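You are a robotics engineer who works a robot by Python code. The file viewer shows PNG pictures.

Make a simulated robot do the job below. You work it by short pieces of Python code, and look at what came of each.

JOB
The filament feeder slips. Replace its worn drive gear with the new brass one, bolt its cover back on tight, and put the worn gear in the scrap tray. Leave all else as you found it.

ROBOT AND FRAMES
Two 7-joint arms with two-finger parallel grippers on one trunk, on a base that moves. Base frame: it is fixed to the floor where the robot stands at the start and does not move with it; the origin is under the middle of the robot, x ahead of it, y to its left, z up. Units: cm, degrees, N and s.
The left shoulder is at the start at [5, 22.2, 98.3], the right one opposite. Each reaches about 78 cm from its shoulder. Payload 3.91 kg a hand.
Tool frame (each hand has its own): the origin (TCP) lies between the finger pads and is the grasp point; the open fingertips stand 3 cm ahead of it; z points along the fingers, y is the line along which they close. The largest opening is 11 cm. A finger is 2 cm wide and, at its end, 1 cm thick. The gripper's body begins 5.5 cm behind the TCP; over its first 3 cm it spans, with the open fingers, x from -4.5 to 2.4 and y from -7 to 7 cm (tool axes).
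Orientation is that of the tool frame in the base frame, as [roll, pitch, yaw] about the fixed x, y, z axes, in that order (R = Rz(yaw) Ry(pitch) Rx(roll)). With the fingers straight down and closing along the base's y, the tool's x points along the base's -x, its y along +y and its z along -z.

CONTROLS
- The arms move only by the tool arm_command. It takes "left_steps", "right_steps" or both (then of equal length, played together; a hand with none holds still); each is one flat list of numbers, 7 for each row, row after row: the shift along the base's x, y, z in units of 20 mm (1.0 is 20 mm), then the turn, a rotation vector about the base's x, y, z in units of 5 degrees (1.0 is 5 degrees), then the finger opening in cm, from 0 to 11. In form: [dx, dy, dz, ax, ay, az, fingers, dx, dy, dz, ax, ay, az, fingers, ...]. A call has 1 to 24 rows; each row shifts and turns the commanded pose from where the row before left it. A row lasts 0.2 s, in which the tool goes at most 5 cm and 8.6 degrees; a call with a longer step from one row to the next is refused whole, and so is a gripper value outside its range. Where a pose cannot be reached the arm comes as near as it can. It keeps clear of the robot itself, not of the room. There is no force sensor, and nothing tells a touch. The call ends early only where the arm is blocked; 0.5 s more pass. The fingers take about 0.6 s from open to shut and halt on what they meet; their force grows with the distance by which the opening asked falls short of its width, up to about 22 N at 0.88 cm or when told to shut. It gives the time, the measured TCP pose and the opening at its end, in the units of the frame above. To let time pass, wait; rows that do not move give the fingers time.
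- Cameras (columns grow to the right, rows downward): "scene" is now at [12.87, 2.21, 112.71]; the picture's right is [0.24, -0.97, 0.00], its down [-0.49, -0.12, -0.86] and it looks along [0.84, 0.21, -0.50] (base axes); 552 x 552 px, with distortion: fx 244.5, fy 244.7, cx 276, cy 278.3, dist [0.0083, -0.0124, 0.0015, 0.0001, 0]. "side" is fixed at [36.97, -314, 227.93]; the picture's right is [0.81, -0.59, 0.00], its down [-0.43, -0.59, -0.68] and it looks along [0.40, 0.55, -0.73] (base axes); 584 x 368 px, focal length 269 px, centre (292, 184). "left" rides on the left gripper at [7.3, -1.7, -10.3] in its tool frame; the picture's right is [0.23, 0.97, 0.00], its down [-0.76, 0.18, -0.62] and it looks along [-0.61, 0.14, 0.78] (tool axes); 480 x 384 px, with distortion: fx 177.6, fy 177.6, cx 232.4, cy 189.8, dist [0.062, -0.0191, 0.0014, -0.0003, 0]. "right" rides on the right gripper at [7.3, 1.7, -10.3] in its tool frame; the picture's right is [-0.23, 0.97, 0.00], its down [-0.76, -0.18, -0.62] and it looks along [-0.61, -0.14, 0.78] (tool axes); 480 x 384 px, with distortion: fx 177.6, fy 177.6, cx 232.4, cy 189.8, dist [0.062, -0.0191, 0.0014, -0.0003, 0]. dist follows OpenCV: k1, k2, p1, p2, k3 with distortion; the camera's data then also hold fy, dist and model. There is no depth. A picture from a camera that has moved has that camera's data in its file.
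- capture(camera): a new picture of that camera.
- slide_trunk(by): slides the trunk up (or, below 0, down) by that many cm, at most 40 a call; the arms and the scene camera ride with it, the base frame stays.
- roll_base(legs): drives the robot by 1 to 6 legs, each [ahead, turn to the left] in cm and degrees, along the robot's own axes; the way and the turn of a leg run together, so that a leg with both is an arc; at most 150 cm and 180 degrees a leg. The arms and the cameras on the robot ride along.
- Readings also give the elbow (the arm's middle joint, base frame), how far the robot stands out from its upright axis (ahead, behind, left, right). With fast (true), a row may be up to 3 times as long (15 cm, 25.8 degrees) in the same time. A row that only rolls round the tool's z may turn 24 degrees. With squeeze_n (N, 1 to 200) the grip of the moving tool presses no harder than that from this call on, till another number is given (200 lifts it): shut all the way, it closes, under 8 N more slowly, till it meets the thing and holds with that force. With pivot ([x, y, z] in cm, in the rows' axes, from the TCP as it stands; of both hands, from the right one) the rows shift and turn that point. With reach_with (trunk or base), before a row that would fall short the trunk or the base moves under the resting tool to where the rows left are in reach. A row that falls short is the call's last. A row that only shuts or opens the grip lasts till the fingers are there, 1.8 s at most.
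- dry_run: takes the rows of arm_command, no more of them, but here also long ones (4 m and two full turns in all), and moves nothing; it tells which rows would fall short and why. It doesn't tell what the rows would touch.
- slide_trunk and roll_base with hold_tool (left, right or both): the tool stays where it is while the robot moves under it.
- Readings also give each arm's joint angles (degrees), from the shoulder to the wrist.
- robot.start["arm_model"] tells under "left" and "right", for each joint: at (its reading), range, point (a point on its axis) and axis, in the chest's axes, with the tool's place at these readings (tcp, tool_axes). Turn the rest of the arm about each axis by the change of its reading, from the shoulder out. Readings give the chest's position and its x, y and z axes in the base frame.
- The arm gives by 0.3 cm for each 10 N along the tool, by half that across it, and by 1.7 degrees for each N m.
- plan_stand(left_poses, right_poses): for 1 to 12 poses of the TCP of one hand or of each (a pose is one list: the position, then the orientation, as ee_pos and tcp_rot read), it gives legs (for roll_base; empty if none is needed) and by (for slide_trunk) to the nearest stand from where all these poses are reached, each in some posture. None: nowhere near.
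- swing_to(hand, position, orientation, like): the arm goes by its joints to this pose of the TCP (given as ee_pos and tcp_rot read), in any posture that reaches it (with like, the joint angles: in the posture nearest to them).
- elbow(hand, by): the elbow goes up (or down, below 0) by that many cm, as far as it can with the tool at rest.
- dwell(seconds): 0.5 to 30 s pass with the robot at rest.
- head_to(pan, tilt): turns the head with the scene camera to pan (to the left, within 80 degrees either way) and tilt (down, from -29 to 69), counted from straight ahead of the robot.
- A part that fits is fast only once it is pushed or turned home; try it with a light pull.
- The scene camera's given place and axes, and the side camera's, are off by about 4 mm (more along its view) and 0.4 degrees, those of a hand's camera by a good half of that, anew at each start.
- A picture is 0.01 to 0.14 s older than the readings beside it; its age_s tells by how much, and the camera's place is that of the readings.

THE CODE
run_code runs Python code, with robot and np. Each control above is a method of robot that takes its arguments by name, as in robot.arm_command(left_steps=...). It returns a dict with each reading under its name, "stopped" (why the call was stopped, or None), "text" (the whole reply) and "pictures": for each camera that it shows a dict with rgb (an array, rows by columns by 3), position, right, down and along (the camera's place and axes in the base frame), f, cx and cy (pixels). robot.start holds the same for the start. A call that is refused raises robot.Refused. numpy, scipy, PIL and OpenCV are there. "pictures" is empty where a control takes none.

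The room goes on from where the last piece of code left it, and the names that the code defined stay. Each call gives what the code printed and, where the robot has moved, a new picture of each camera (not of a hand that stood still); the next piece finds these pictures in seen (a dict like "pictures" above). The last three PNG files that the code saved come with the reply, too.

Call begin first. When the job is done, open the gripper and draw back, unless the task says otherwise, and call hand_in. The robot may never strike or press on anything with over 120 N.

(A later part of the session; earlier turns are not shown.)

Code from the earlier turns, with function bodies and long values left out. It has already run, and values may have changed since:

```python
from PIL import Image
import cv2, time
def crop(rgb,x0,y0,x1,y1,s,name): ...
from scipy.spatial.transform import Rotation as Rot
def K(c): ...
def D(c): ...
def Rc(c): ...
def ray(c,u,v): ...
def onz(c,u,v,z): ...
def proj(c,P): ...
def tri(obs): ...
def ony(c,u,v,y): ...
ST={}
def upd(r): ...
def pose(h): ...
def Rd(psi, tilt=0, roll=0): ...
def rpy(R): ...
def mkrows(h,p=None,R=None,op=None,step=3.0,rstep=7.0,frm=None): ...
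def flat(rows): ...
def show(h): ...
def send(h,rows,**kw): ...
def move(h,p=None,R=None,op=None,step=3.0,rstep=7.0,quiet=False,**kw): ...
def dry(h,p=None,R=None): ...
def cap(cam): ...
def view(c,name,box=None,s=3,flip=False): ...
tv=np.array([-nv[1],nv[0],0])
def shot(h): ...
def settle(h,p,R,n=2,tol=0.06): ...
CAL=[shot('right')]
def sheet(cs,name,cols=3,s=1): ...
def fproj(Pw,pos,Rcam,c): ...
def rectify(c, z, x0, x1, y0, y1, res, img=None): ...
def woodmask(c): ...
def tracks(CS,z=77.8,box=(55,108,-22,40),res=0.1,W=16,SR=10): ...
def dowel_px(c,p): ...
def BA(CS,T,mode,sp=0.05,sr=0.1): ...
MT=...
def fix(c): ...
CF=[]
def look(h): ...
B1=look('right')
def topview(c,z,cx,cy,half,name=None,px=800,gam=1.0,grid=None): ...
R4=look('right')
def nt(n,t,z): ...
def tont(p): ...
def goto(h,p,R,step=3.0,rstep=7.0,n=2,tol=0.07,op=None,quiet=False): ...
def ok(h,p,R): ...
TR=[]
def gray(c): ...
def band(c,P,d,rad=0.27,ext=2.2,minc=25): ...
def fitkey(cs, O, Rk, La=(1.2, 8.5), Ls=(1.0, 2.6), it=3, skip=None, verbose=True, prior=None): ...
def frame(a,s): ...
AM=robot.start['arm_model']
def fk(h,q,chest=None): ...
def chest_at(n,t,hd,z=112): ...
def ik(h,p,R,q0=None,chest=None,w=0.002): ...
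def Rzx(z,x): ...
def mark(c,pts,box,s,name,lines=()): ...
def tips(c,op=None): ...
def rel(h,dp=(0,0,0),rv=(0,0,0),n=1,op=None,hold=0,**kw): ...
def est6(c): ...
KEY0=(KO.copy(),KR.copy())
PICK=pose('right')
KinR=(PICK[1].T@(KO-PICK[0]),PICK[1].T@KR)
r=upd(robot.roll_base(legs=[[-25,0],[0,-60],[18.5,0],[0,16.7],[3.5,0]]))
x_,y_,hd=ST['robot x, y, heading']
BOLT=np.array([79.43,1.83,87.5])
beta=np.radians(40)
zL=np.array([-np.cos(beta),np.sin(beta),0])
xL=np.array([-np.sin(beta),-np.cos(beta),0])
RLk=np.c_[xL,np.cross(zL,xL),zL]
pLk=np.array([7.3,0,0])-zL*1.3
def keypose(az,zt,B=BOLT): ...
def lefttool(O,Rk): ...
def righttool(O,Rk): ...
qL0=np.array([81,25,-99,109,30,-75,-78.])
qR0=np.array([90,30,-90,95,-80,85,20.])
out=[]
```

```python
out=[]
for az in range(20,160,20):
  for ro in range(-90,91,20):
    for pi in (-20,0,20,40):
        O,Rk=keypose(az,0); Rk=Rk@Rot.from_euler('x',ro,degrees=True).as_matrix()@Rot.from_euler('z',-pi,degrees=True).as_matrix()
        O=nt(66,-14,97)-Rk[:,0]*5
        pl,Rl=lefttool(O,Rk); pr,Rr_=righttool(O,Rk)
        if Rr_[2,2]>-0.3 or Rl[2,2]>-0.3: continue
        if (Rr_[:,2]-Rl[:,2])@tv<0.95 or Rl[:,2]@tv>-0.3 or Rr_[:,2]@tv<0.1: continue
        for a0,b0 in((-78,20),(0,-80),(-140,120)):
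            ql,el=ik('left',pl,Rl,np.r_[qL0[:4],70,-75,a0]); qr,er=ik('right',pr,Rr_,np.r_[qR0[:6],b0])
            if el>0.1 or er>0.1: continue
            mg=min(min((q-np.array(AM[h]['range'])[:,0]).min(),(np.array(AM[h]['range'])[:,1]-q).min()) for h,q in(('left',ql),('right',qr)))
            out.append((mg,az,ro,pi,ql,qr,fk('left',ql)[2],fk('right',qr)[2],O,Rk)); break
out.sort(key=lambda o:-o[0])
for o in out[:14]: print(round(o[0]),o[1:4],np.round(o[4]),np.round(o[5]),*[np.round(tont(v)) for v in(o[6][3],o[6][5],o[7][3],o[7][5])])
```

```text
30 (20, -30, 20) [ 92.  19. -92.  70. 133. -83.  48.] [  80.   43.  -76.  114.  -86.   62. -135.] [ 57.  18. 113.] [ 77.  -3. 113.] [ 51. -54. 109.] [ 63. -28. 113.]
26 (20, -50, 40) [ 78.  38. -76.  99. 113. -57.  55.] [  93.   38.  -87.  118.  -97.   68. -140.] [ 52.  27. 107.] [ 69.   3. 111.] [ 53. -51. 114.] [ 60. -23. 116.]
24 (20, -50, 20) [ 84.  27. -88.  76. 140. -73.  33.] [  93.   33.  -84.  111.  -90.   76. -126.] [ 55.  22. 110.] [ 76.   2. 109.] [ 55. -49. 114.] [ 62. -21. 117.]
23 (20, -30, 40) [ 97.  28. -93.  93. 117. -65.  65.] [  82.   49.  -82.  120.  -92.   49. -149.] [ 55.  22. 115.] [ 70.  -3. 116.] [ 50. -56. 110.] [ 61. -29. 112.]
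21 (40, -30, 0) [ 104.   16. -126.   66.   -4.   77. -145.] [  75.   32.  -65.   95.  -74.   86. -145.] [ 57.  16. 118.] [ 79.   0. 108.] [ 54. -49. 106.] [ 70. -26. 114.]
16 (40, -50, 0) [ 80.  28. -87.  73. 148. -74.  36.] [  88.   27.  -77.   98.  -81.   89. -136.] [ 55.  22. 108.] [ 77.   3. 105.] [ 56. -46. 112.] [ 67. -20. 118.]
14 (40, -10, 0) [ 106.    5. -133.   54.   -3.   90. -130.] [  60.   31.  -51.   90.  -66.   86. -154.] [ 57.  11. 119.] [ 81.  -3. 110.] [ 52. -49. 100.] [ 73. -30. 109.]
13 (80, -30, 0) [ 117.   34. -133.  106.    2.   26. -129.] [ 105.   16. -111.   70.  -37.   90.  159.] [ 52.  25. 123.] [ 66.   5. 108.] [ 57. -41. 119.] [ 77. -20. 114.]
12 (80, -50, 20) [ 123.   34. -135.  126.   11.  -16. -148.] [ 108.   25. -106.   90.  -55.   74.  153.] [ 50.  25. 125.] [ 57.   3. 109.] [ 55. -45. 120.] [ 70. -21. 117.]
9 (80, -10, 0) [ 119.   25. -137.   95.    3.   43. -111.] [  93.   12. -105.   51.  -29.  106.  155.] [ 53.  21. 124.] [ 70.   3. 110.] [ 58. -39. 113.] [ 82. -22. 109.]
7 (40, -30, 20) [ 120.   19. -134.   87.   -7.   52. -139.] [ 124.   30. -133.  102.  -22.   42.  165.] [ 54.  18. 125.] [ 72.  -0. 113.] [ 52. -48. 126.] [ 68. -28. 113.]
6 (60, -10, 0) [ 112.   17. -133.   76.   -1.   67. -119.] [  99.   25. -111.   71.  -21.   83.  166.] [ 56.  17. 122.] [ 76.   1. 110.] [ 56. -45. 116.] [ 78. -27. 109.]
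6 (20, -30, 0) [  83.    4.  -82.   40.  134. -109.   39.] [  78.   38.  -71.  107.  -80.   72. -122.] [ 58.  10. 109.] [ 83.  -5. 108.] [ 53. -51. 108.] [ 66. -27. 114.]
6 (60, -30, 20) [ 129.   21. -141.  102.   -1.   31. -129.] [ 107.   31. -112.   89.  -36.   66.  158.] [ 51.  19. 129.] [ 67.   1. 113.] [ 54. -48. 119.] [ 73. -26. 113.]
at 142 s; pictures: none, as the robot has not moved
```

```python
CL=[]
goto('left',nt(62,-2,110),Rd(11),n=0)
for p,R in [([75,3,97],Rd(11)),([76,4,95],Rd(-35,10)),([77,3,96],Rd(-90,0,0)),([77,3,95],Rd(-140,-15)),([76,3,96],Rd(-60,0)),([77,2,95],Rd(60,0)),([77,2,96],Rd(110,-10))]:
    if ok('left',p,R):
        goto('left',p,R,n=0); upd(robot.dwell(seconds=0.5)); CL.append(shot('left'))
sheet(CL,'a.png')
```

```text
left t 143.7 pos [ 61.16  10.39 109.94] rpy [-179.9, 0.1, -169.0] open 11.0 J [127.0, 31.8, -102.7, 103.5, 121.7, -90.6, 67.4] elb [43.73, 33.47, 127.68] stopped None
   nt [ 62.    -2.01 109.94] elbow nt [ 49.52  24.08 127.68] err [ 0.01 -0.01 -0.06]
left t 145.6 pos [75.04  2.91 97.11] rpy [180.0, -0.1, -169.0] open 11.0 J [106.4, 5.3, -109.3, 67.5, 112.2, -80.8, 56.6] elb [53.5, 22.12, 119.95] stopped None
   nt [ 74.11 -12.11  97.11] elbow nt [ 56.84  11.01 119.95] err [ 0.04 -0.09  0.11]
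left t 147.8 pos [76.    4.03 95.  ] rpy [179.8, 10.1, 145.1] open 11.0 J [103.3, 13.0, -107.0, 76.7, 103.6, -70.0, 14.1] elb [53.17, 25.61, 118.27] stopped None
   nt [ 75.28 -11.2   95.  ] elbow nt [ 57.21  14.5  118.27] err [0.   0.03 0.  ]
left t 150.6 pos [76.89  2.87 96.05] rpy [-179.9, -0.4, 89.7] open 11.0 J [99.3, 3.3, -101.6, 60.0, 103.3, -85.5, -47.1] elb [54.9, 21.19, 117.17] stopped None
   nt [ 75.92 -12.52  96.05] elbow nt [ 58.02   9.82 117.17] err [-0.11 -0.13  0.05]
left t 153.0 pos [77.11  3.09 95.06] rpy [179.9, -14.7, 39.8] open 11.0 J [100.9, 4.2, -105.0, 71.5, 90.1, -81.2, -85.1] elb [54.56, 21.42, 117.63] stopped None
   nt [ 76.18 -12.35  95.06] elbow nt [ 57.74  10.11 117.63] err [0.11 0.09 0.06]
left t 156.3 pos [76.12  3.04 96.08] rpy [179.9, 0.0, 120.2] open 11.0 J [100.0, 5.3, -102.1, 64.2, 103.8, -84.3, -14.7] elb [54.33, 22.19, 117.31] stopped None
   nt [ 75.2  -12.2   96.08] elbow nt [ 57.66  10.91 117.31] err [0.12 0.04 0.08]
left t 160.7 pos [76.93  2.05 94.88] rpy [-179.9, -0.1, -119.8] open 11.0 J [103.2, 0.8, -111.0, 59.6, 112.2, -79.5, 102.5] elb [54.66, 19.66, 118.36] stopped None
   nt [ 75.79 -13.33  94.88] elbow nt [ 57.48   8.37 118.36] err [-0.07  0.05 -0.12]
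left t 163.2 pos [77.02  1.88 96.12] rpy [-179.7, -9.9, -69.7] open 11.0 J [105.8, 6.6, -112.7, 66.9, 117.6, -69.1, 151.7] elb [53.35, 22.64, 120.15] stopped None
   nt [ 75.85 -13.51  96.12] elbow nt [ 56.79  11.55 120.15] err [ 0.02 -0.12  0.12]
at 164 s; pictures: scene, left, side, a.png
```

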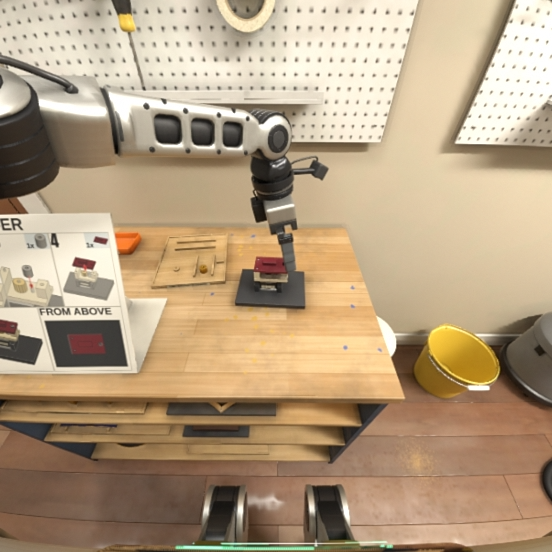

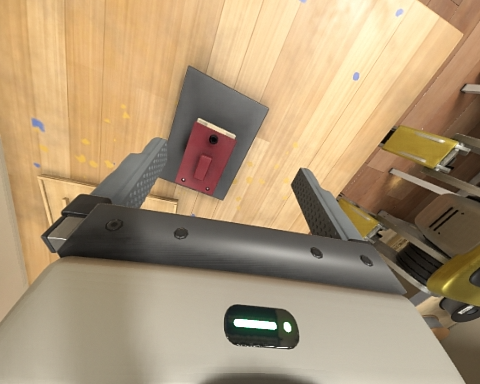

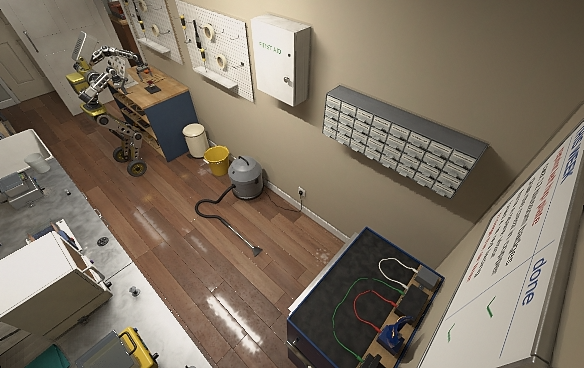

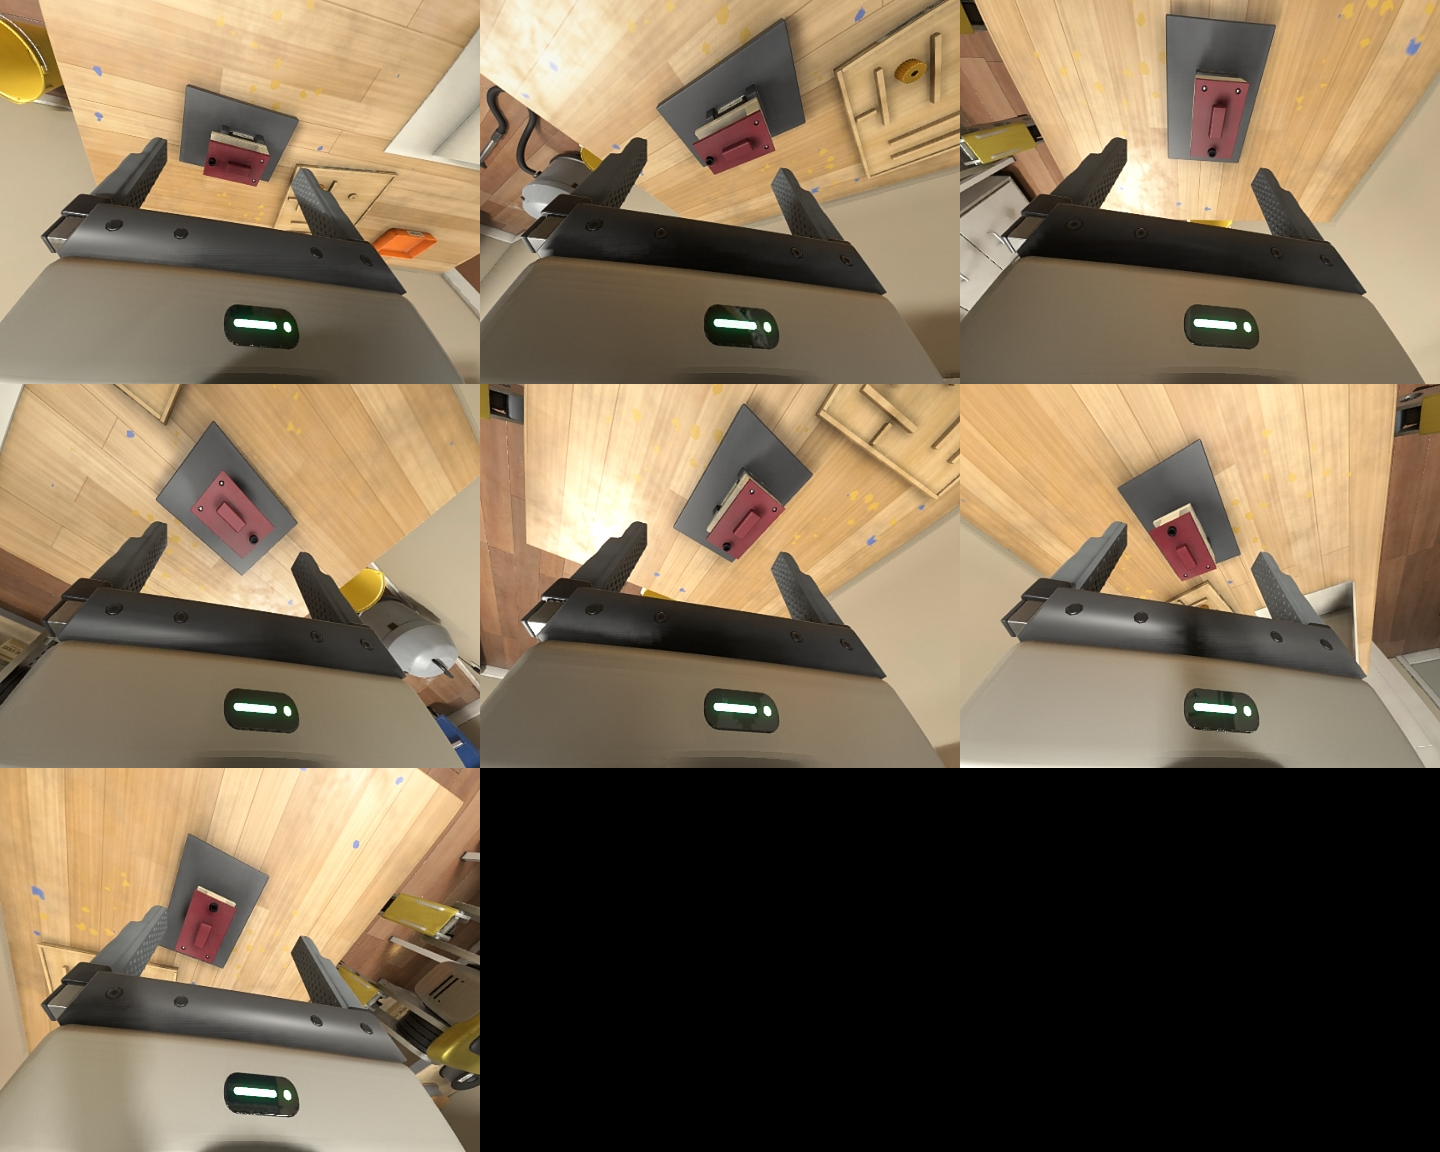

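```python
TL=tracks(CL); print(len(TL))
TL2=TL+[[(i,*dowel_px(c,p)) for i,c in enumerate(CL)] for p in ([80.07,8.35,86.9],[76.87,7.87,86.9])]
x,C,Pp,Mm=BA(CL,TL2,'tcp',0.07,0.1); print(np.median(Pp[:-2,2]),Pp[-2:])
MT['left']=(np.array([7.3,-1.7,-10.3])+x[:3],Rot.from_rotvec(x[3:6],degrees=True).as_matrix()@Mm,Rot.from_rotvec(x[3:6],degrees=True).as_matrix())
for c,(p_,R_) in zip(CL,C):
    c=dict(c); c['position']=p_; c['right'],c['down'],c['along']=R_; CF.append(c)
HO=[o for o in out if o[1:4]==(20,-50,40)][0]
Rk=HO[9]; O=nt(63,-17,94)-Rk[:,0]*5; HOK=(O,Rk)
pl,Rl=lefttool(O,Rk); pr,Rr_=righttool(O,Rk)
print(pl,rpy(Rl),pr,rpy(Rr_)); print(ik('left',pl,Rl,HO[4]),ik('right',pr,Rr_,HO[5]))
goto('left',nt(66,-4,102),Rd(40),n=0,op=3.0)
print(ok('left',pl-Rl[:,2]*8,Rl),ok('right',nt(56,-35,104),Rd(-100)))
```

```text
72
tcp cost 66.58082116486118 mount [ 0.09 -0.1  -0.    0.01  0.11 -0.17]
[[-0.01  0.02 -0.02 -0.01 -0.03 -0.08]
 [ 0.01 -0.04  0.05  0.02  0.08  0.02]
 [ 0.05  0.04  0.01 -0.05  0.01  0.03]
 [-0.04  0.01 -0.04 -0.08  0.   -0.07]
 [-0.02 -0.   -0.05  0.08 -0.    0.1 ]
 [ 0.03 -0.03  0.02 -0.01 -0.02 -0.07]
 [-0.03 -0.01  0.03  0.03 -0.04  0.06]]
78.58313069396887 [[79.93  8.2  87.41]
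 [76.82  7.73 87.39]]
[66.27 -1.43 95.77] [-129.57   -6.41 -167.69] [64.26 -5.91 95.78] [ 172.     27.06 -127.54]
(array([ 74.72,  35.76, -80.38, 104.63, 106.03, -49.78,  61.25]), np.float64(0.0004408613043609024)) (array([  88.93,   45.85,  -89.3 ,  127.36, -102.77,   64.83, -138.29]), np.float64(0.0003311855204449699))
left t 166.3 pos [ 65.37   9.22 101.89] rpy [180.0, -0.2, -139.9] open 2.97 J [115.7, 27.1, -106.6, 99.6, 112.0, -82.4, 95.9] elb [47.95, 31.83, 123.9] stopped None
   nt [ 65.9   -4.   101.89] elbow nt [ 53.33  21.63 123.9 ] err [-0.1  -0.02 -0.11]
True True
at 166 s; pictures: scene, left, side
```

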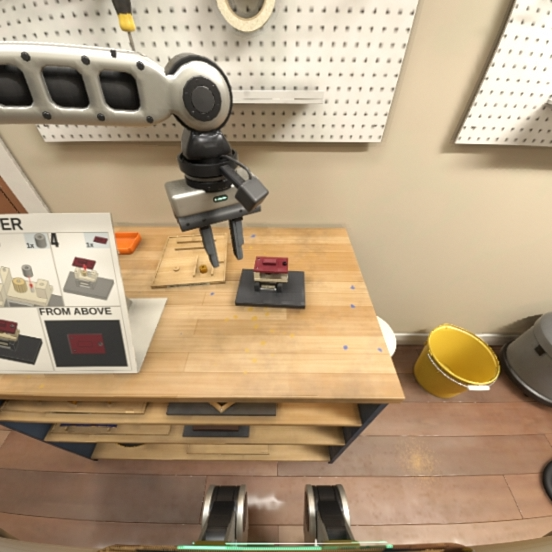

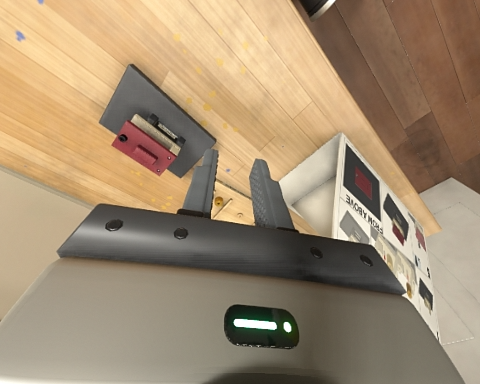

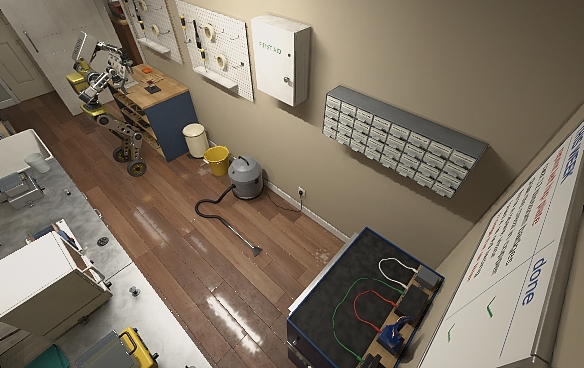

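```python
from scipy.sparse import lil_matrix
def unfix(c):
    return c
ALL=CAL+[B1]+TR+[R4]+CL
TA=tracks(ALL,box=(55,108,-22,45)); print(len(TA),sum(map(len,TA)))
def vis(c,p):
    u,v=proj(c,p); q=Rc(c)@(np.array(p)-c['position']); return q[2]>0 and 10<u<470 and 8<v<190
for p in ([80.07,8.35,86.9],[76.87,7.87,86.9]):
    TA.append([(i,*dowel_px(c,p)) for i,c in enumerate(ALL) if not any(c is k for k in TR)])
def BA2(CS,T,sp=0.06,sr=0.08):
    n=len(CS); P0=np.array([tri([(CS[i],u,v) for i,u,v in ob])[0] for ob in T])
    I=np.array([i for ob in T for i,u,v in ob]);Jx=np.array([k for k,ob in enumerate(T) for _ in ob]);UV=np.array([[u,v] for ob in T for i,u,v in ob])
    M0={'right':Rot.from_matrix([Rc(c)@c['tR'] for c in CAL]).mean().as_matrix(),'left':Rot.from_matrix([Rc(c)@c['tR'] for c in CL]).mean().as_matrix()}
    def mount(x,h):
        m=x[:6] if h=='right' else x[6:12]; dR=Rot.from_rotvec(m[3:],degrees=True).as_matrix()
        return np.array([7.3,1.7 if h=='right' else -1.7,-10.3])+m[:3],dR@M0[h],dR
    def cams(x):
        o=[];mm={h:mount(x,h) for h in M0}
        for i,c in enumerate(CS):
            t,M,_=mm[c['h']]; e=x[12+6*i:18+6*i]
            o.append((c['tp']+c['tR']@t+e[:3],M@c['tR'].T@Rot.from_rotvec(e[3:],degrees=True).as_matrix()))
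        return o
    def res(x):
        C=cams(x);Pp=x[12+6*n:].reshape(-1,3);r=np.zeros((len(I),2))
        for i in range(n):
            m=I==i; r[m]=fproj(Pp[Jx[m]],*C[i],CS[i])-UV[m]
        r=r/0.25; r=r/np.sqrt(np.sqrt(1+(r**2).sum(1,keepdims=True)/2))
        return np.r_[r.ravel(),(x[12:12+6*n].reshape(n,6)/[sp,sp,sp,sr,sr,sr]).ravel(),x[:12]/([.2,.2,.2,.3,.3,.3]*2)]
    x=np.r_[np.zeros(12+6*n),P0.ravel()]
    for it in range(12):
        r0=res(x); J=np.zeros((len(r0),len(x))); eps=1e-4
        for k in range(12+6*n):
            d=x.copy(); d[k]+=eps; J[:,k]=(res(d)-r0)/eps
        for a in range(3):
            d=x.copy(); d[12+6*n+a::3]+=eps; g=(res(d)-r0)/eps
            rows=np.arange(2*len(I)); J[rows,12+6*n+3*np.repeat(Jx,2)+a]=g[:2*len(I)]
        H=J.T@J+1e-4*np.eye(len(x)); x=x-0.7*np.linalg.solve(H,J.T@r0)
    print('cost',0.5*r0@r0,len(r0),'mounts',x[:12],'sd',np.sqrt(np.diag(np.linalg.inv(H))[:12]))
    return x,cams(x),x[12+6*n:].reshape(-1,3),{h:mount(x,h) for h in M0}
x,C,Pp,MT2=BA2(ALL,TA); print(x[12:12+6*len(ALL)].reshape(-1,6)); print(np.percentile(Pp[:-2,2],[10,25,50,75,90]),Pp[-2:])
```

```text
269 1525
cost 461.04035692495154 3278 mounts [-0.06 -0.02 -0.01 -0.07 -0.16 -0.03  0.25 -0.14 -0.01  0.03  0.08 -0.18] sd [0.03 0.02 0.08 0.04 0.05 0.06 0.03 0.03 0.08 0.04 0.05 0.07]
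[[-0.02  0.02 -0.02 -0.04  0.09  0.16]
 [ 0.01 -0.03 -0.05  0.06 -0.04  0.07]
 [ 0.02 -0.01 -0.06  0.   -0.03  0.04]
 [-0.   -0.03  0.   -0.03  0.01 -0.06]
 [ 0.06  0.02  0.   -0.03  0.02 -0.14]
 [-0.07 -0.06 -0.03  0.01 -0.03 -0.01]
 [ 0.05  0.    0.04  0.01  0.08 -0.02]
 [-0.01 -0.    0.03  0.05  0.02 -0.04]
 [-0.05  0.01  0.03  0.09 -0.   -0.04]
 [-0.02 -0.02  0.   -0.03 -0.16  0.06]
 [-0.02  0.01  0.01  0.1   0.03 -0.08]
 [-0.03  0.07  0.06 -0.04 -0.03 -0.08]
 [-0.01 -0.03 -0.07 -0.01 -0.01  0.05]
 [ 0.03  0.05  0.03 -0.04  0.02  0.01]
 [ 0.07 -0.06 -0.03  0.03  0.05 -0.03]
 [-0.05 -0.03  0.03  0.03  0.02  0.08]
 [-0.01  0.02  0.    0.03 -0.04  0.05]
 [-0.02  0.02  0.01 -0.06 -0.01 -0.02]
 [ 0.04 -0.02  0.04 -0.08  0.01  0.03]
 [ 0.09  0.08  0.02 -0.03 -0.    0.02]
 [-0.05  0.07 -0.05 -0.01 -0.   -0.11]
 [ 0.01 -0.01 -0.03  0.01 -0.03  0.11]
 [ 0.07 -0.02  0.01 -0.01  0.01 -0.07]
 [-0.02 -0.    0.02 -0.06  0.02  0.03]]
[77.95 77.98 78.01 78.04 78.25] [[80.02  8.29 87.07]
 [76.85  7.83 87.09]]
at 166 s; pictures: none, as the robot has not moved
```

```python
MT=MT2
AF=[]
for c,(p_,R_) in zip(ALL,C):
    c=dict(c); c['position']=p_; c['right'],c['down'],c['along']=R_; AF.append(c)
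B1f=AF[9]; TRf=AF[10:16]
KO,KR=fitkey([TRf[0],TRf[1],TRf[2],TRf[5]],*KEY0,it=3); KEY0=(KO,KR)
KinR=(PICK[1].T@(KO-PICK[0]),PICK[1].T@KR); print(KinR)
O,Rk=HOK; pl,Rl=lefttool(O,Rk); pr,Rr_=righttool(O,Rk)
goto('left',pl-Rl[:,2]*9+[-2,0,0],Rl,n=0)
goto('right',nt(54,-38,104),Rd(-90),n=0)
goto('right',nt(58,-27,100),Rd(0),n=0)
if ok('right',pr,Rr_): goto('right',pr,Rr_,n=0)
```

```text
n [(14, 7), (14, 7), (13, 7), (14, 7)] rms 0.23 width 0.537 O [91.06 34.91 80.47] a [-0.96 -0.25 -0.13] s [-0.18  0.9  -0.41]
(array([3.93, 0.07, 2.04]), array([[-1.  ,  0.03,  0.04],
       [-0.  , -0.86,  0.51],
       [ 0.05,  0.51,  0.86]]))
left t 168.5 pos [ 63.52   5.43 101.41] rpy [-129.8, -6.0, -167.5] open 2.97 J [91.2, 50.6, -89.6, 112.2, 124.0, -50.3, 53.1] elb [41.36, 40.94, 112.78] stopped None
   nt [ 63.33  -7.34 101.41] elbow nt [ 48.69  31.87 112.78] err [ 0.1  -0.05 -0.06]
right t 172.6 pos [ 60.39 -26.66 103.8 ] rpy [179.8, -0.3, 90.2] open 0.42 J [82.4, 68.1, -54.4, 131.6, -72.5, 112.7, -12.1] elb [53.05, -52.07, 111.16] stopped None
   nt [ 53.86 -38.16 103.8 ] elbow nt [ 41.6  -61.6  111.16] err [-0.1  -0.19 -0.2 ]
right t 175.7 pos [ 62.2  -14.72 100.19] rpy [-179.9, 0.5, -179.9] open 0.42 J [85.4, 45.1, -74.6, 125.1, -86.1, 101.9, -88.2] elb [61.06, -42.69, 112.93] stopped None
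   nt [ 58.02 -26.83 100.19] elbow nt [ 51.32 -54.01 112.93] err [-0.02  0.17  0.19]
right t 177.8 pos [64.05 -5.82 95.34] rpy [177.7, 27.1, -127.3] open 0.42 J [76.1, 42.3, -78.8, 129.2, -114.2, 76.8, -135.2] elb [60.99, -41.7, 108.52] stopped None
   nt [ 61.6  -18.47  95.34] elbow nt [ 51.45 -53.02 108.52] err [ 0.01 -0.05 -0.2 ]
at 178 s; pictures: scene, right, left, side
```

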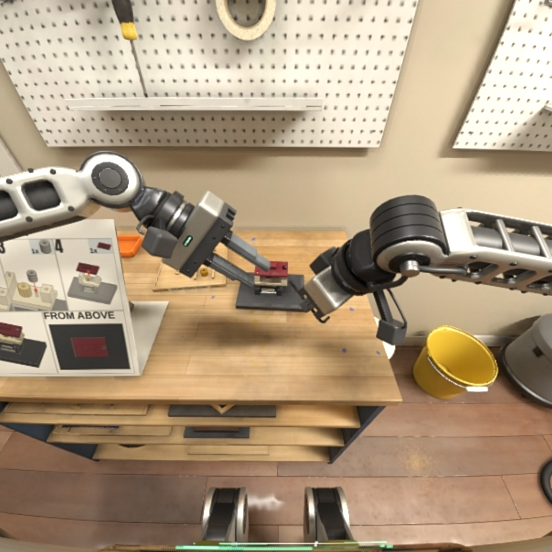

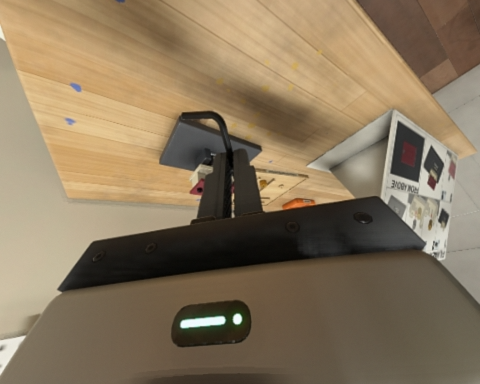

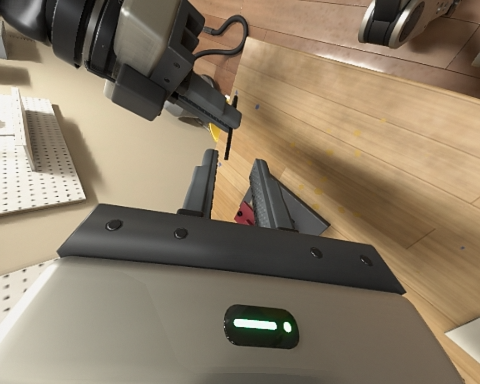

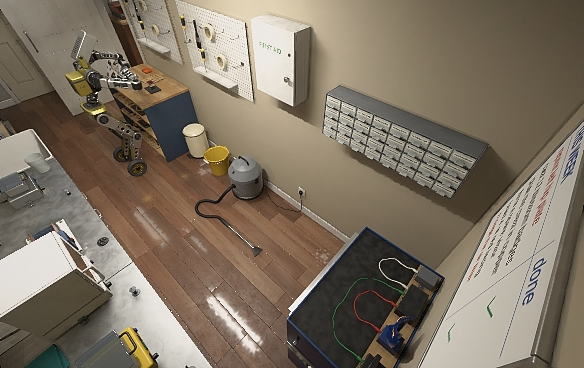

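```python
def keynow(h,Kin):
    p,R=pose(h); return p+R@Kin[0],R@Kin[1]
def keylines(O,Rk): return [(O,O+9.1*Rk[:,0]),(O,O+3.3*Rk[:,1])]
O,Rk=keynow('right',KinR); pl,Rl=lefttool(O,Rk)
goto('left',pl-Rl[:,2]*4.5,Rl,n=1,step=1.5,op=2.2)
cl=look('left'); cr=look('right')
O,Rk=keynow('right',KinR)
mark(cl,tips(cl)+[O,O+9.1*Rk[:,0],O+3.3*Rk[:,1]],(160,50,310,220),6,'a.png')
mark(cr,tips(cr)+[O,O+9.1*Rk[:,0],O+3.3*Rk[:,1]],(160,70,310,220),6,'b.png')
```

```text
left t 179.5 pos [65.7   2.07 98.57] rpy [-129.4, -6.5, -168.1] open 2.16 J [84.4, 42.2, -87.2, 106.4, 118.1, -48.7, 54.7] elb [44.9, 38.17, 110.65] stopped None
   nt [ 64.79 -11.07  98.57] elbow nt [ 51.61  28.45 110.65] err [-0.16  0.1   0.13]
at 180 s; pictures: scene, left, side, a.png, b.png
```

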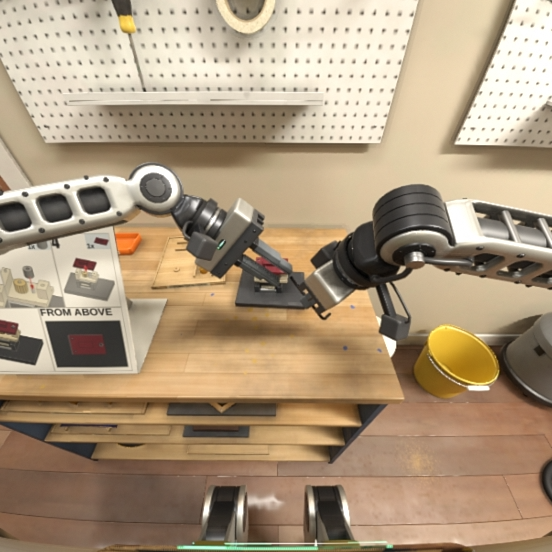

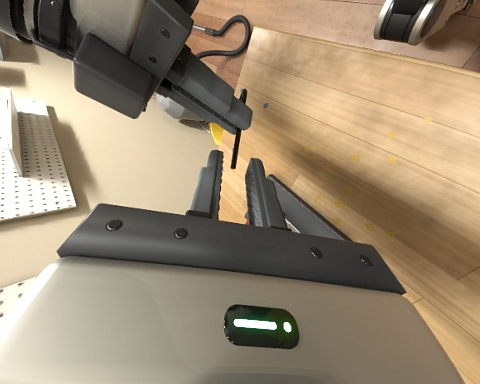

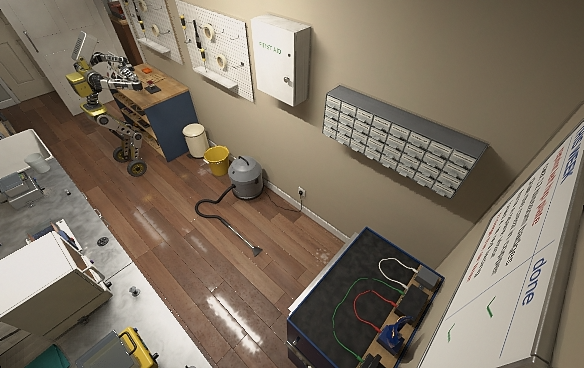

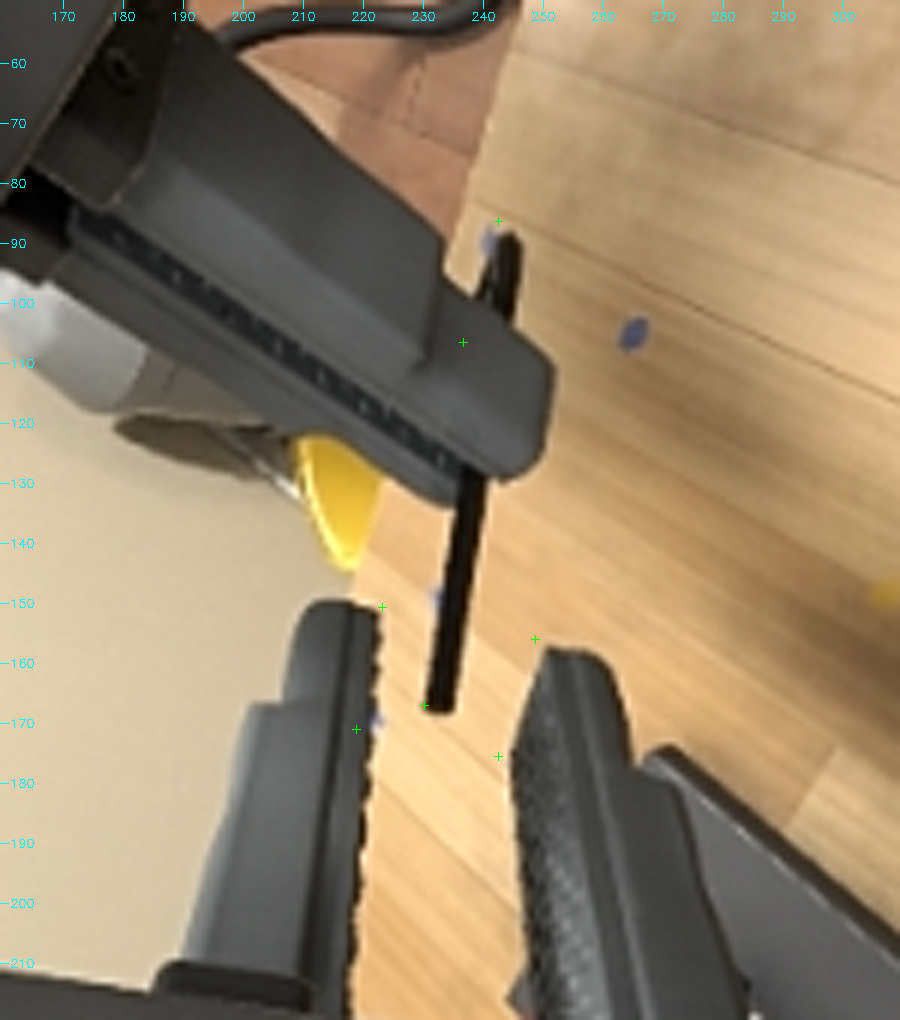

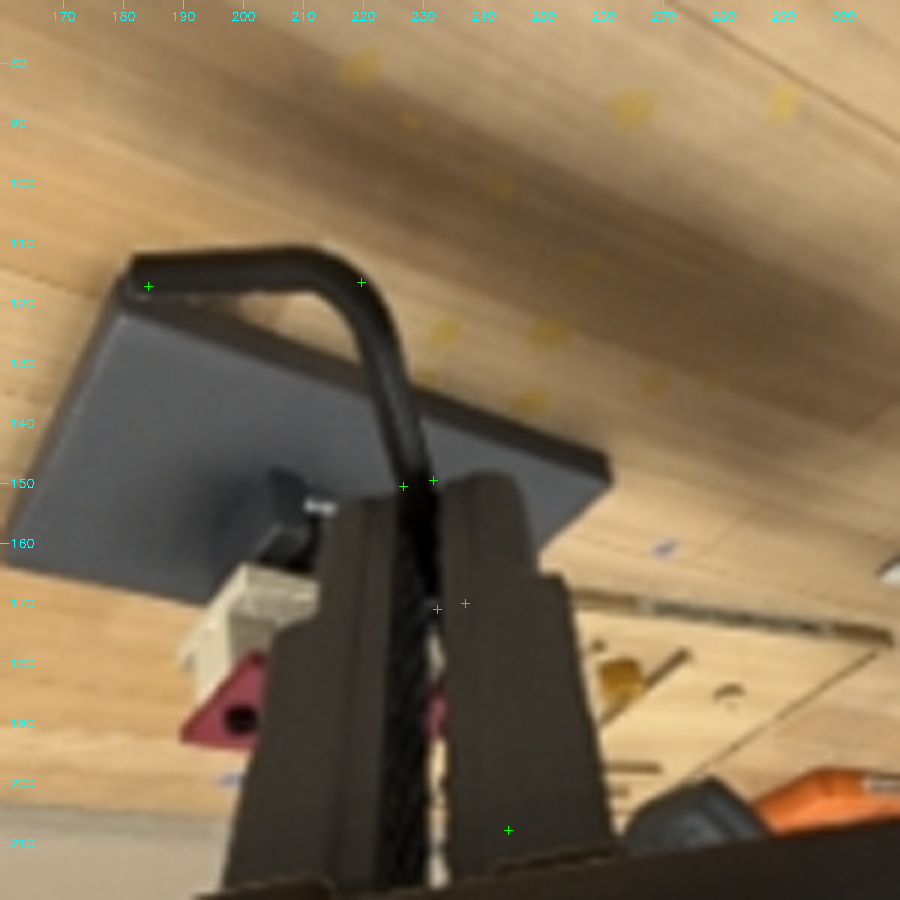

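```python
pl2=pl+Rl[:,1]*0.12+Rk[:,0]*0.15
goto('left',pl2-Rl[:,2]*2.0,Rl,n=1,step=1,tol=.15)
cl2=look('left')
view(cl2,'a.png',(0,0,320,230),4)
```

```text
left t 181.1 pos [66.21  0.25 96.76] rpy [-130.1, -6.5, -168.1] open 2.16 J [83.2, 38.9, -88.8, 105.1, 115.1, -46.4, 56.3] elb [45.72, 36.9, 110.05] stopped None
   nt [ 64.93 -12.96  96.76] elbow nt [ 52.16  27.04 110.05] err [ 0.06  0.02 -0.06]
at 181 s; pictures: scene, left, side, a.png
```

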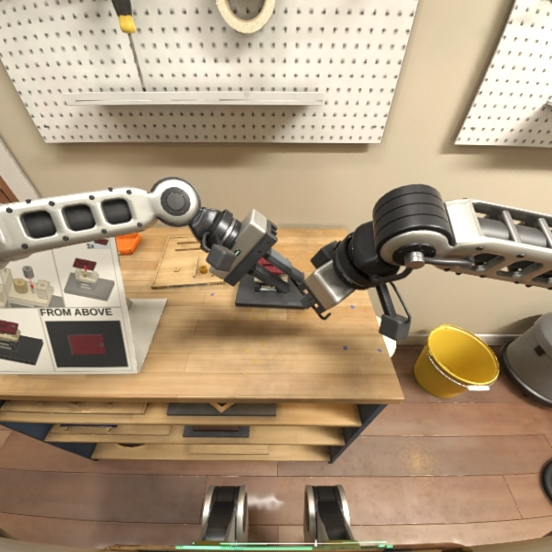

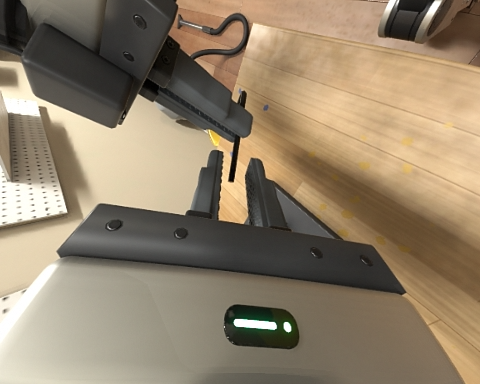

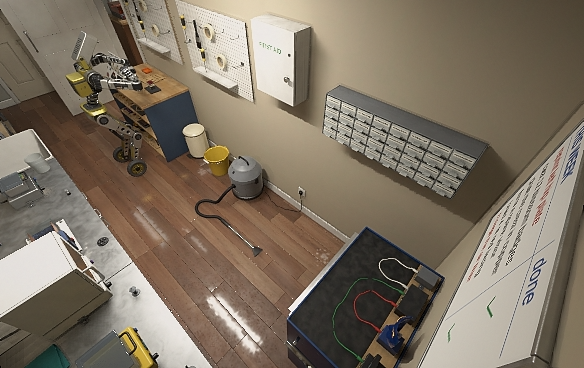

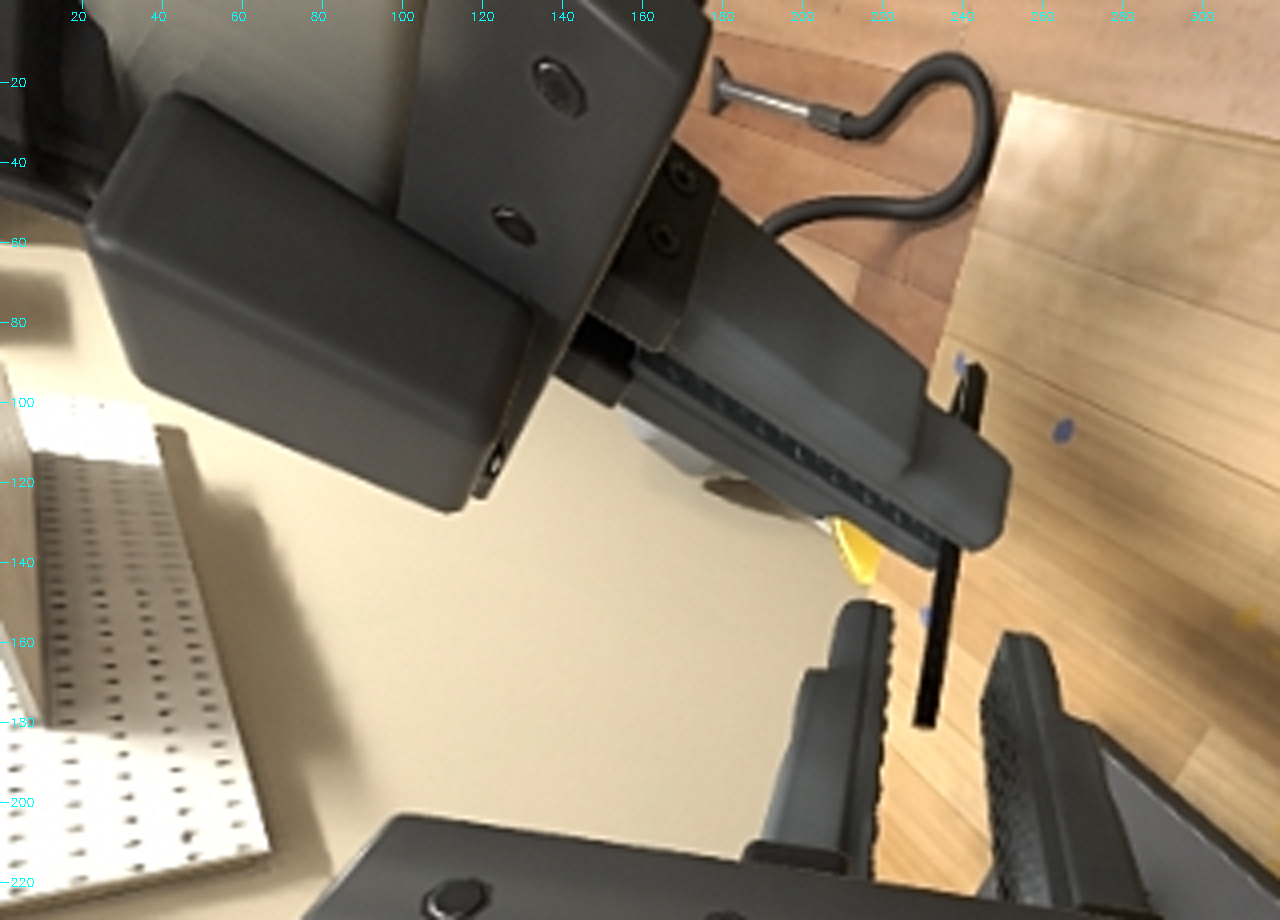

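```python
for nm,a,b in(('c1',(140,117),(113,127)),('c2',(74,89),(34,94))):
    p,e=tri([(cl,*a),(cl2,*b)]); print(nm,Rl.T@(p-pl2),e)
goto('left',pl2,Rl,n=1,step=0.7,tol=.15)
cl3=look('left'); O,Rk=keynow('right',KinR)
mark(cl3,tips(cl3)+[O,O+9.1*Rk[:,0],O+3.3*Rk[:,1]],(160,60,310,220),6,'a.png')
```

```text
c1 [ 3.36 -6.5  -3.86] [[0.2, 0.3], [-0.2, -0.3]]
c2 [  3.24 -11.25  -1.65] [[0.8, 1.4], [-1.1, -1.6]]
left t 182.6 pos [66.28 -1.46 95.51] rpy [-129.5, -6.4, -167.5] open 2.16 J [81.9, 36.5, -90.1, 104.7, 112.5, -43.4, 58.1] elb [46.91, 35.94, 109.26] stopped None
   nt [ 64.66 -14.64  95.51] elbow nt [ 53.13  25.87 109.26] err [-0.06 -0.15 -0.04]
at 183 s; pictures: scene, left, side, a.png
```

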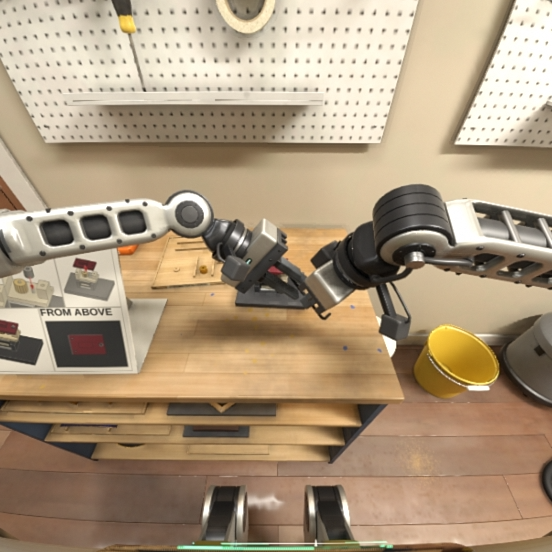

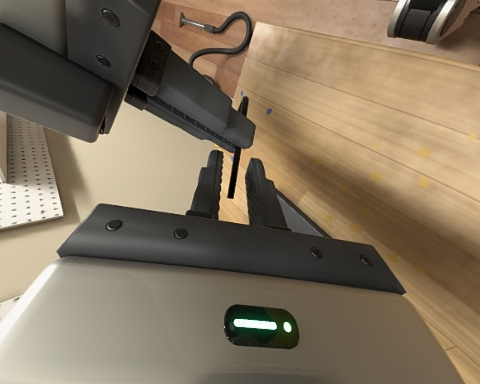

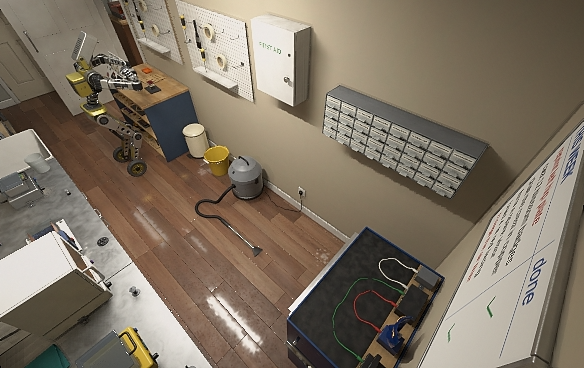

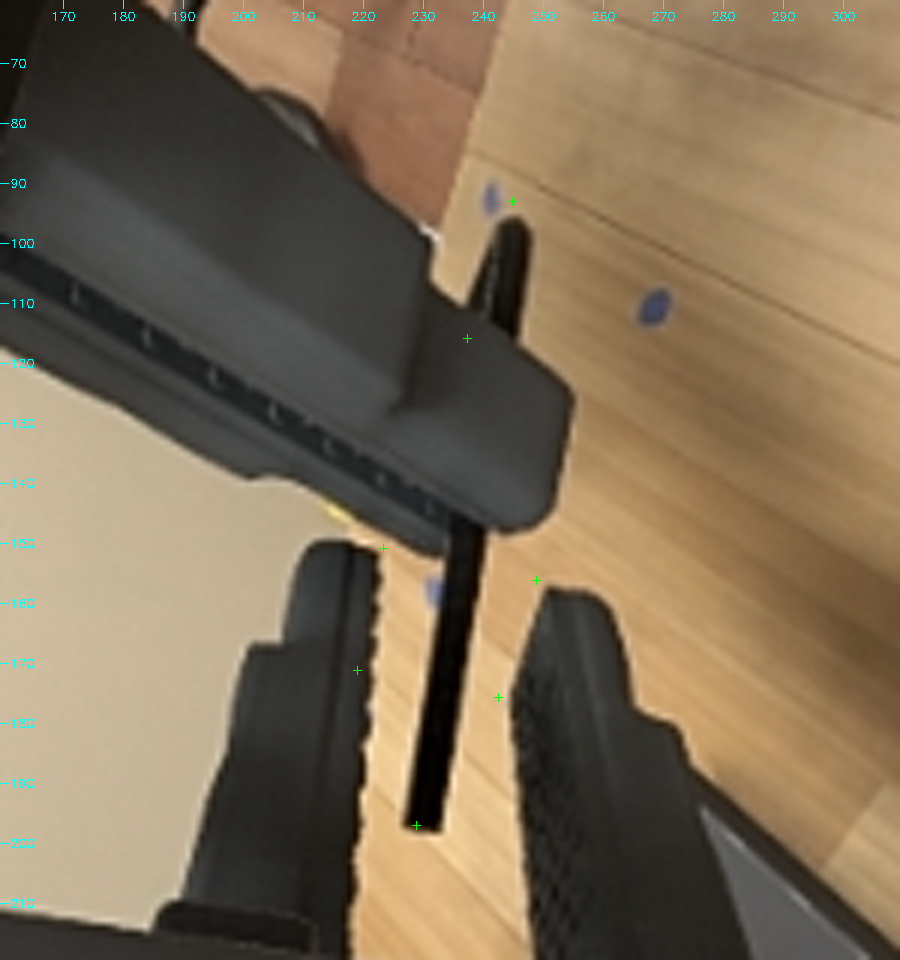

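```python
rel('left',op=0.9,hold=1); rel('left',op=0,hold=3); show('left'); show('right')
HAND=(pose('left'),pose('right')); cl4=look('left')
if 0.2<ST['left_opening']<0.6:
    rel('right',op=1.8,hold=2); cl5=look('left'); show('left')
    p,R=pose('right'); goto('right',p-R[:,2]*4,R,n=0,step=1)
    cl6=look('left'); cr6=look('right')
    ims=[cv2.resize(k['rgb'][70:220,180:280],None,fx=4,fy=4,interpolation=cv2.INTER_CUBIC) for k in(cl4,cl5,cl6)]
    Image.fromarray(np.hstack(ims)).save('a.png')
```

```text
left t 184.6 pos [66.28 -1.47 95.51] rpy [-129.5, -6.4, -167.5] open 0.43 J [81.9, 36.5, -90.1, 104.7, 112.5, -43.4, 58.1] elb [47.04, 35.97, 109.46] stopped None
right t 184.6 pos [64.05 -5.84 95.36] rpy [177.6, 27.0, -127.4] open 0.42 J [77.6, 42.3, -78.0, 129.3, -112.3, 77.6, -135.0] elb [61.22, -41.79, 108.22] stopped None
left t 185.6 pos [66.28 -1.46 95.5 ] rpy [-129.5, -6.4, -167.5] open 0.43 J [81.9, 36.5, -90.1, 104.7, 112.4, -43.4, 58.2] elb [47.04, 35.97, 109.46] stopped None
right t 186.9 pos [63.06 -7.36 99.  ] rpy [177.7, 27.0, -127.4] open 1.85 J [81.5, 45.0, -73.9, 132.8, -105.4, 80.8, -134.4] elb [60.78, -42.89, 110.15] stopped None
   nt [ 60.33 -19.78  99.  ] elbow nt [ 51.01 -54.15 110.15] err [-0.02  0.02  0.08]
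at 187 s; pictures: scene, right, left, side, a.png
```

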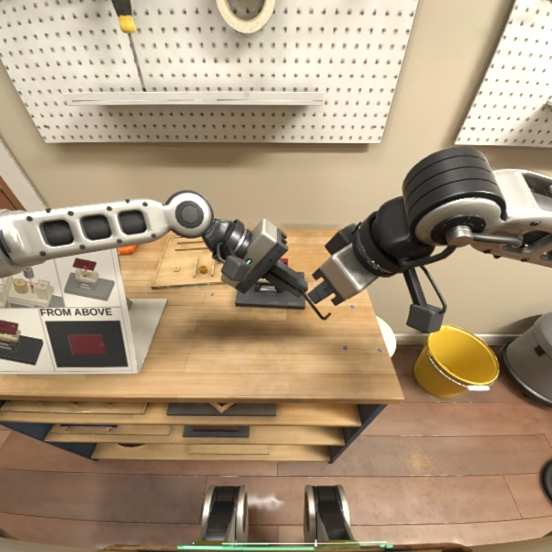

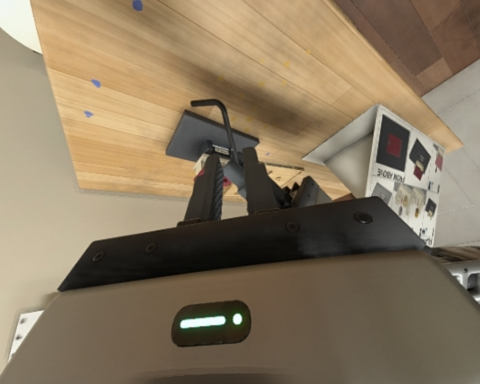

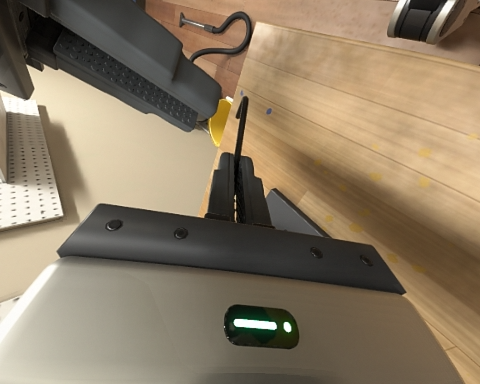

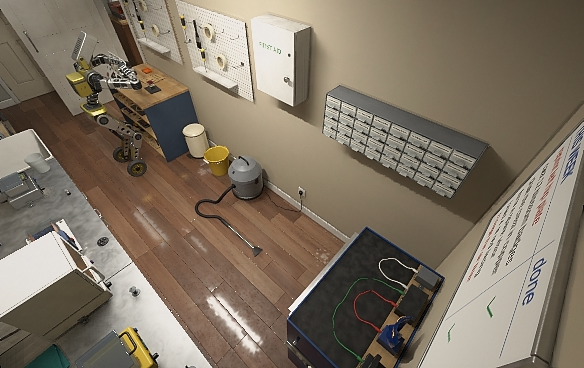

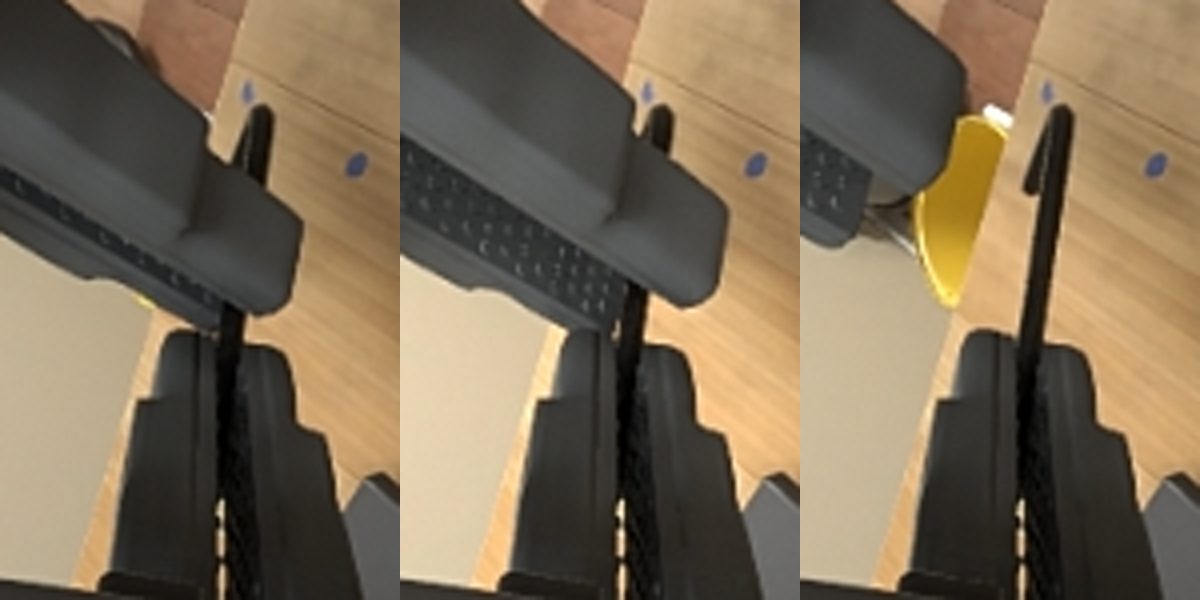

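```python
p,R=HAND[0]; KinL=(R.T@(O-p)+[0,0.0,0],R.T@Rk); KinL[0][1]=0; print(KinL)
goto('right',nt(60,-32,103),Rd(0),n=0,op=11)
BOLT=onz(B1f,*proj(B1,[79.43,1.83,87.5]),87.68); print(BOLT)
def campose(h,cam,hd,pitch):
    # camera on top, fingers heading hd, pitched down
    R=Rd(hd+180,-(90-pitch)); return np.array(cam)-R@MT[h][0],R
def dirv(a): return np.array([np.cos(np.radians(a)),np.sin(np.radians(a)),0])
for hd in(101,85):
    pc,Rcm=campose('right',BOLT-dirv(hd)*13.5+[0,0,7.5],hd,22)
    for q0 in(ST['right_joint angles'],[80,30,-90,80,0,80,0],[80,30,-90,80,0,80,-100]):
        q,e=ik('right',pc,Rcm,q0); print(hd,np.round(q),round(e,2),tont(pc),tont(fk('right',q)[2][3]),tont(fk('right',q)[2][5]))
def toolfor(Kin,O,Rk):
    R=Rk@Kin[1].T; return O-R@Kin[0],R
pl,Rl=toolfor(KinL,*keypose(193,91,BOLT))
print(ok('left',pl+[0,0,2],Rl))
```

```text
(array([4.75, 0.  , 6.84]), array([[-0.65, -0.76, -0.  ],
       [-0.  ,  0.  ,  1.  ],
       [-0.76,  0.65, -0.  ]]))
right t 189.1 pos [ 65.26 -19.86 102.98] rpy [179.9, -0.3, -179.9] open 10.97 J [93.6, 54.0, -74.4, 120.1, -78.5, 104.8, -100.2] elb [58.51, -46.72, 114.23] stopped None
   nt [ 59.99 -32.47 102.98] elbow nt [ 48.02 -57.45 114.23] err [ 0.08 -0.46 -0.02]
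[79.36  1.82 87.68]
101 [ 52.  32. -62.  63. -50.  62. -89.] 0.0 [ 76.39 -20.67  84.6 ] [ 50.01 -48.99  97.29] [ 76.24 -38.29  91.72]
101 [ 62.  35. -81.  63. -33.  57. -97.] 0.0 [ 76.39 -20.67  84.6 ] [ 51.46 -50.01 100.77] [ 76.24 -38.29  91.72]
101 [  72.   35. -101.   63.  -13.   53. -106.] 0.0 [ 76.39 -20.67  84.6 ] [ 53.02 -49.92 104.34] [ 76.24 -38.29  91.72]
85 [ 47.  42. -66.  85. -55.  36. -75.] 0.0 [ 74.63 -19.94  84.6 ] [ 46.53 -53.21  97.34] [ 69.63 -36.83  91.72]
85 [ 55.  44. -78.  85. -42.  31. -82.] 0.0 [ 74.63 -19.94  84.6 ] [ 47.76 -53.84  99.82] [ 69.63 -36.83  91.72]
85 [  71.   44. -102.   85.   -9.   26. -105.] 0.0 [ 74.63 -19.94  84.6 ] [ 50.25 -53.81 104.74] [ 69.63 -36.83  91.72]
left hand would fall short: row 9, 10, 11 (row 9: the arm would meet the robot's body; short by 0.5 cm and 13.0 degrees; another posture of the arm reaches the last pose; with reach_with the robot looks for a place from which the rows are in reach)
False
at 189 s; pictures: scene, right, side
```

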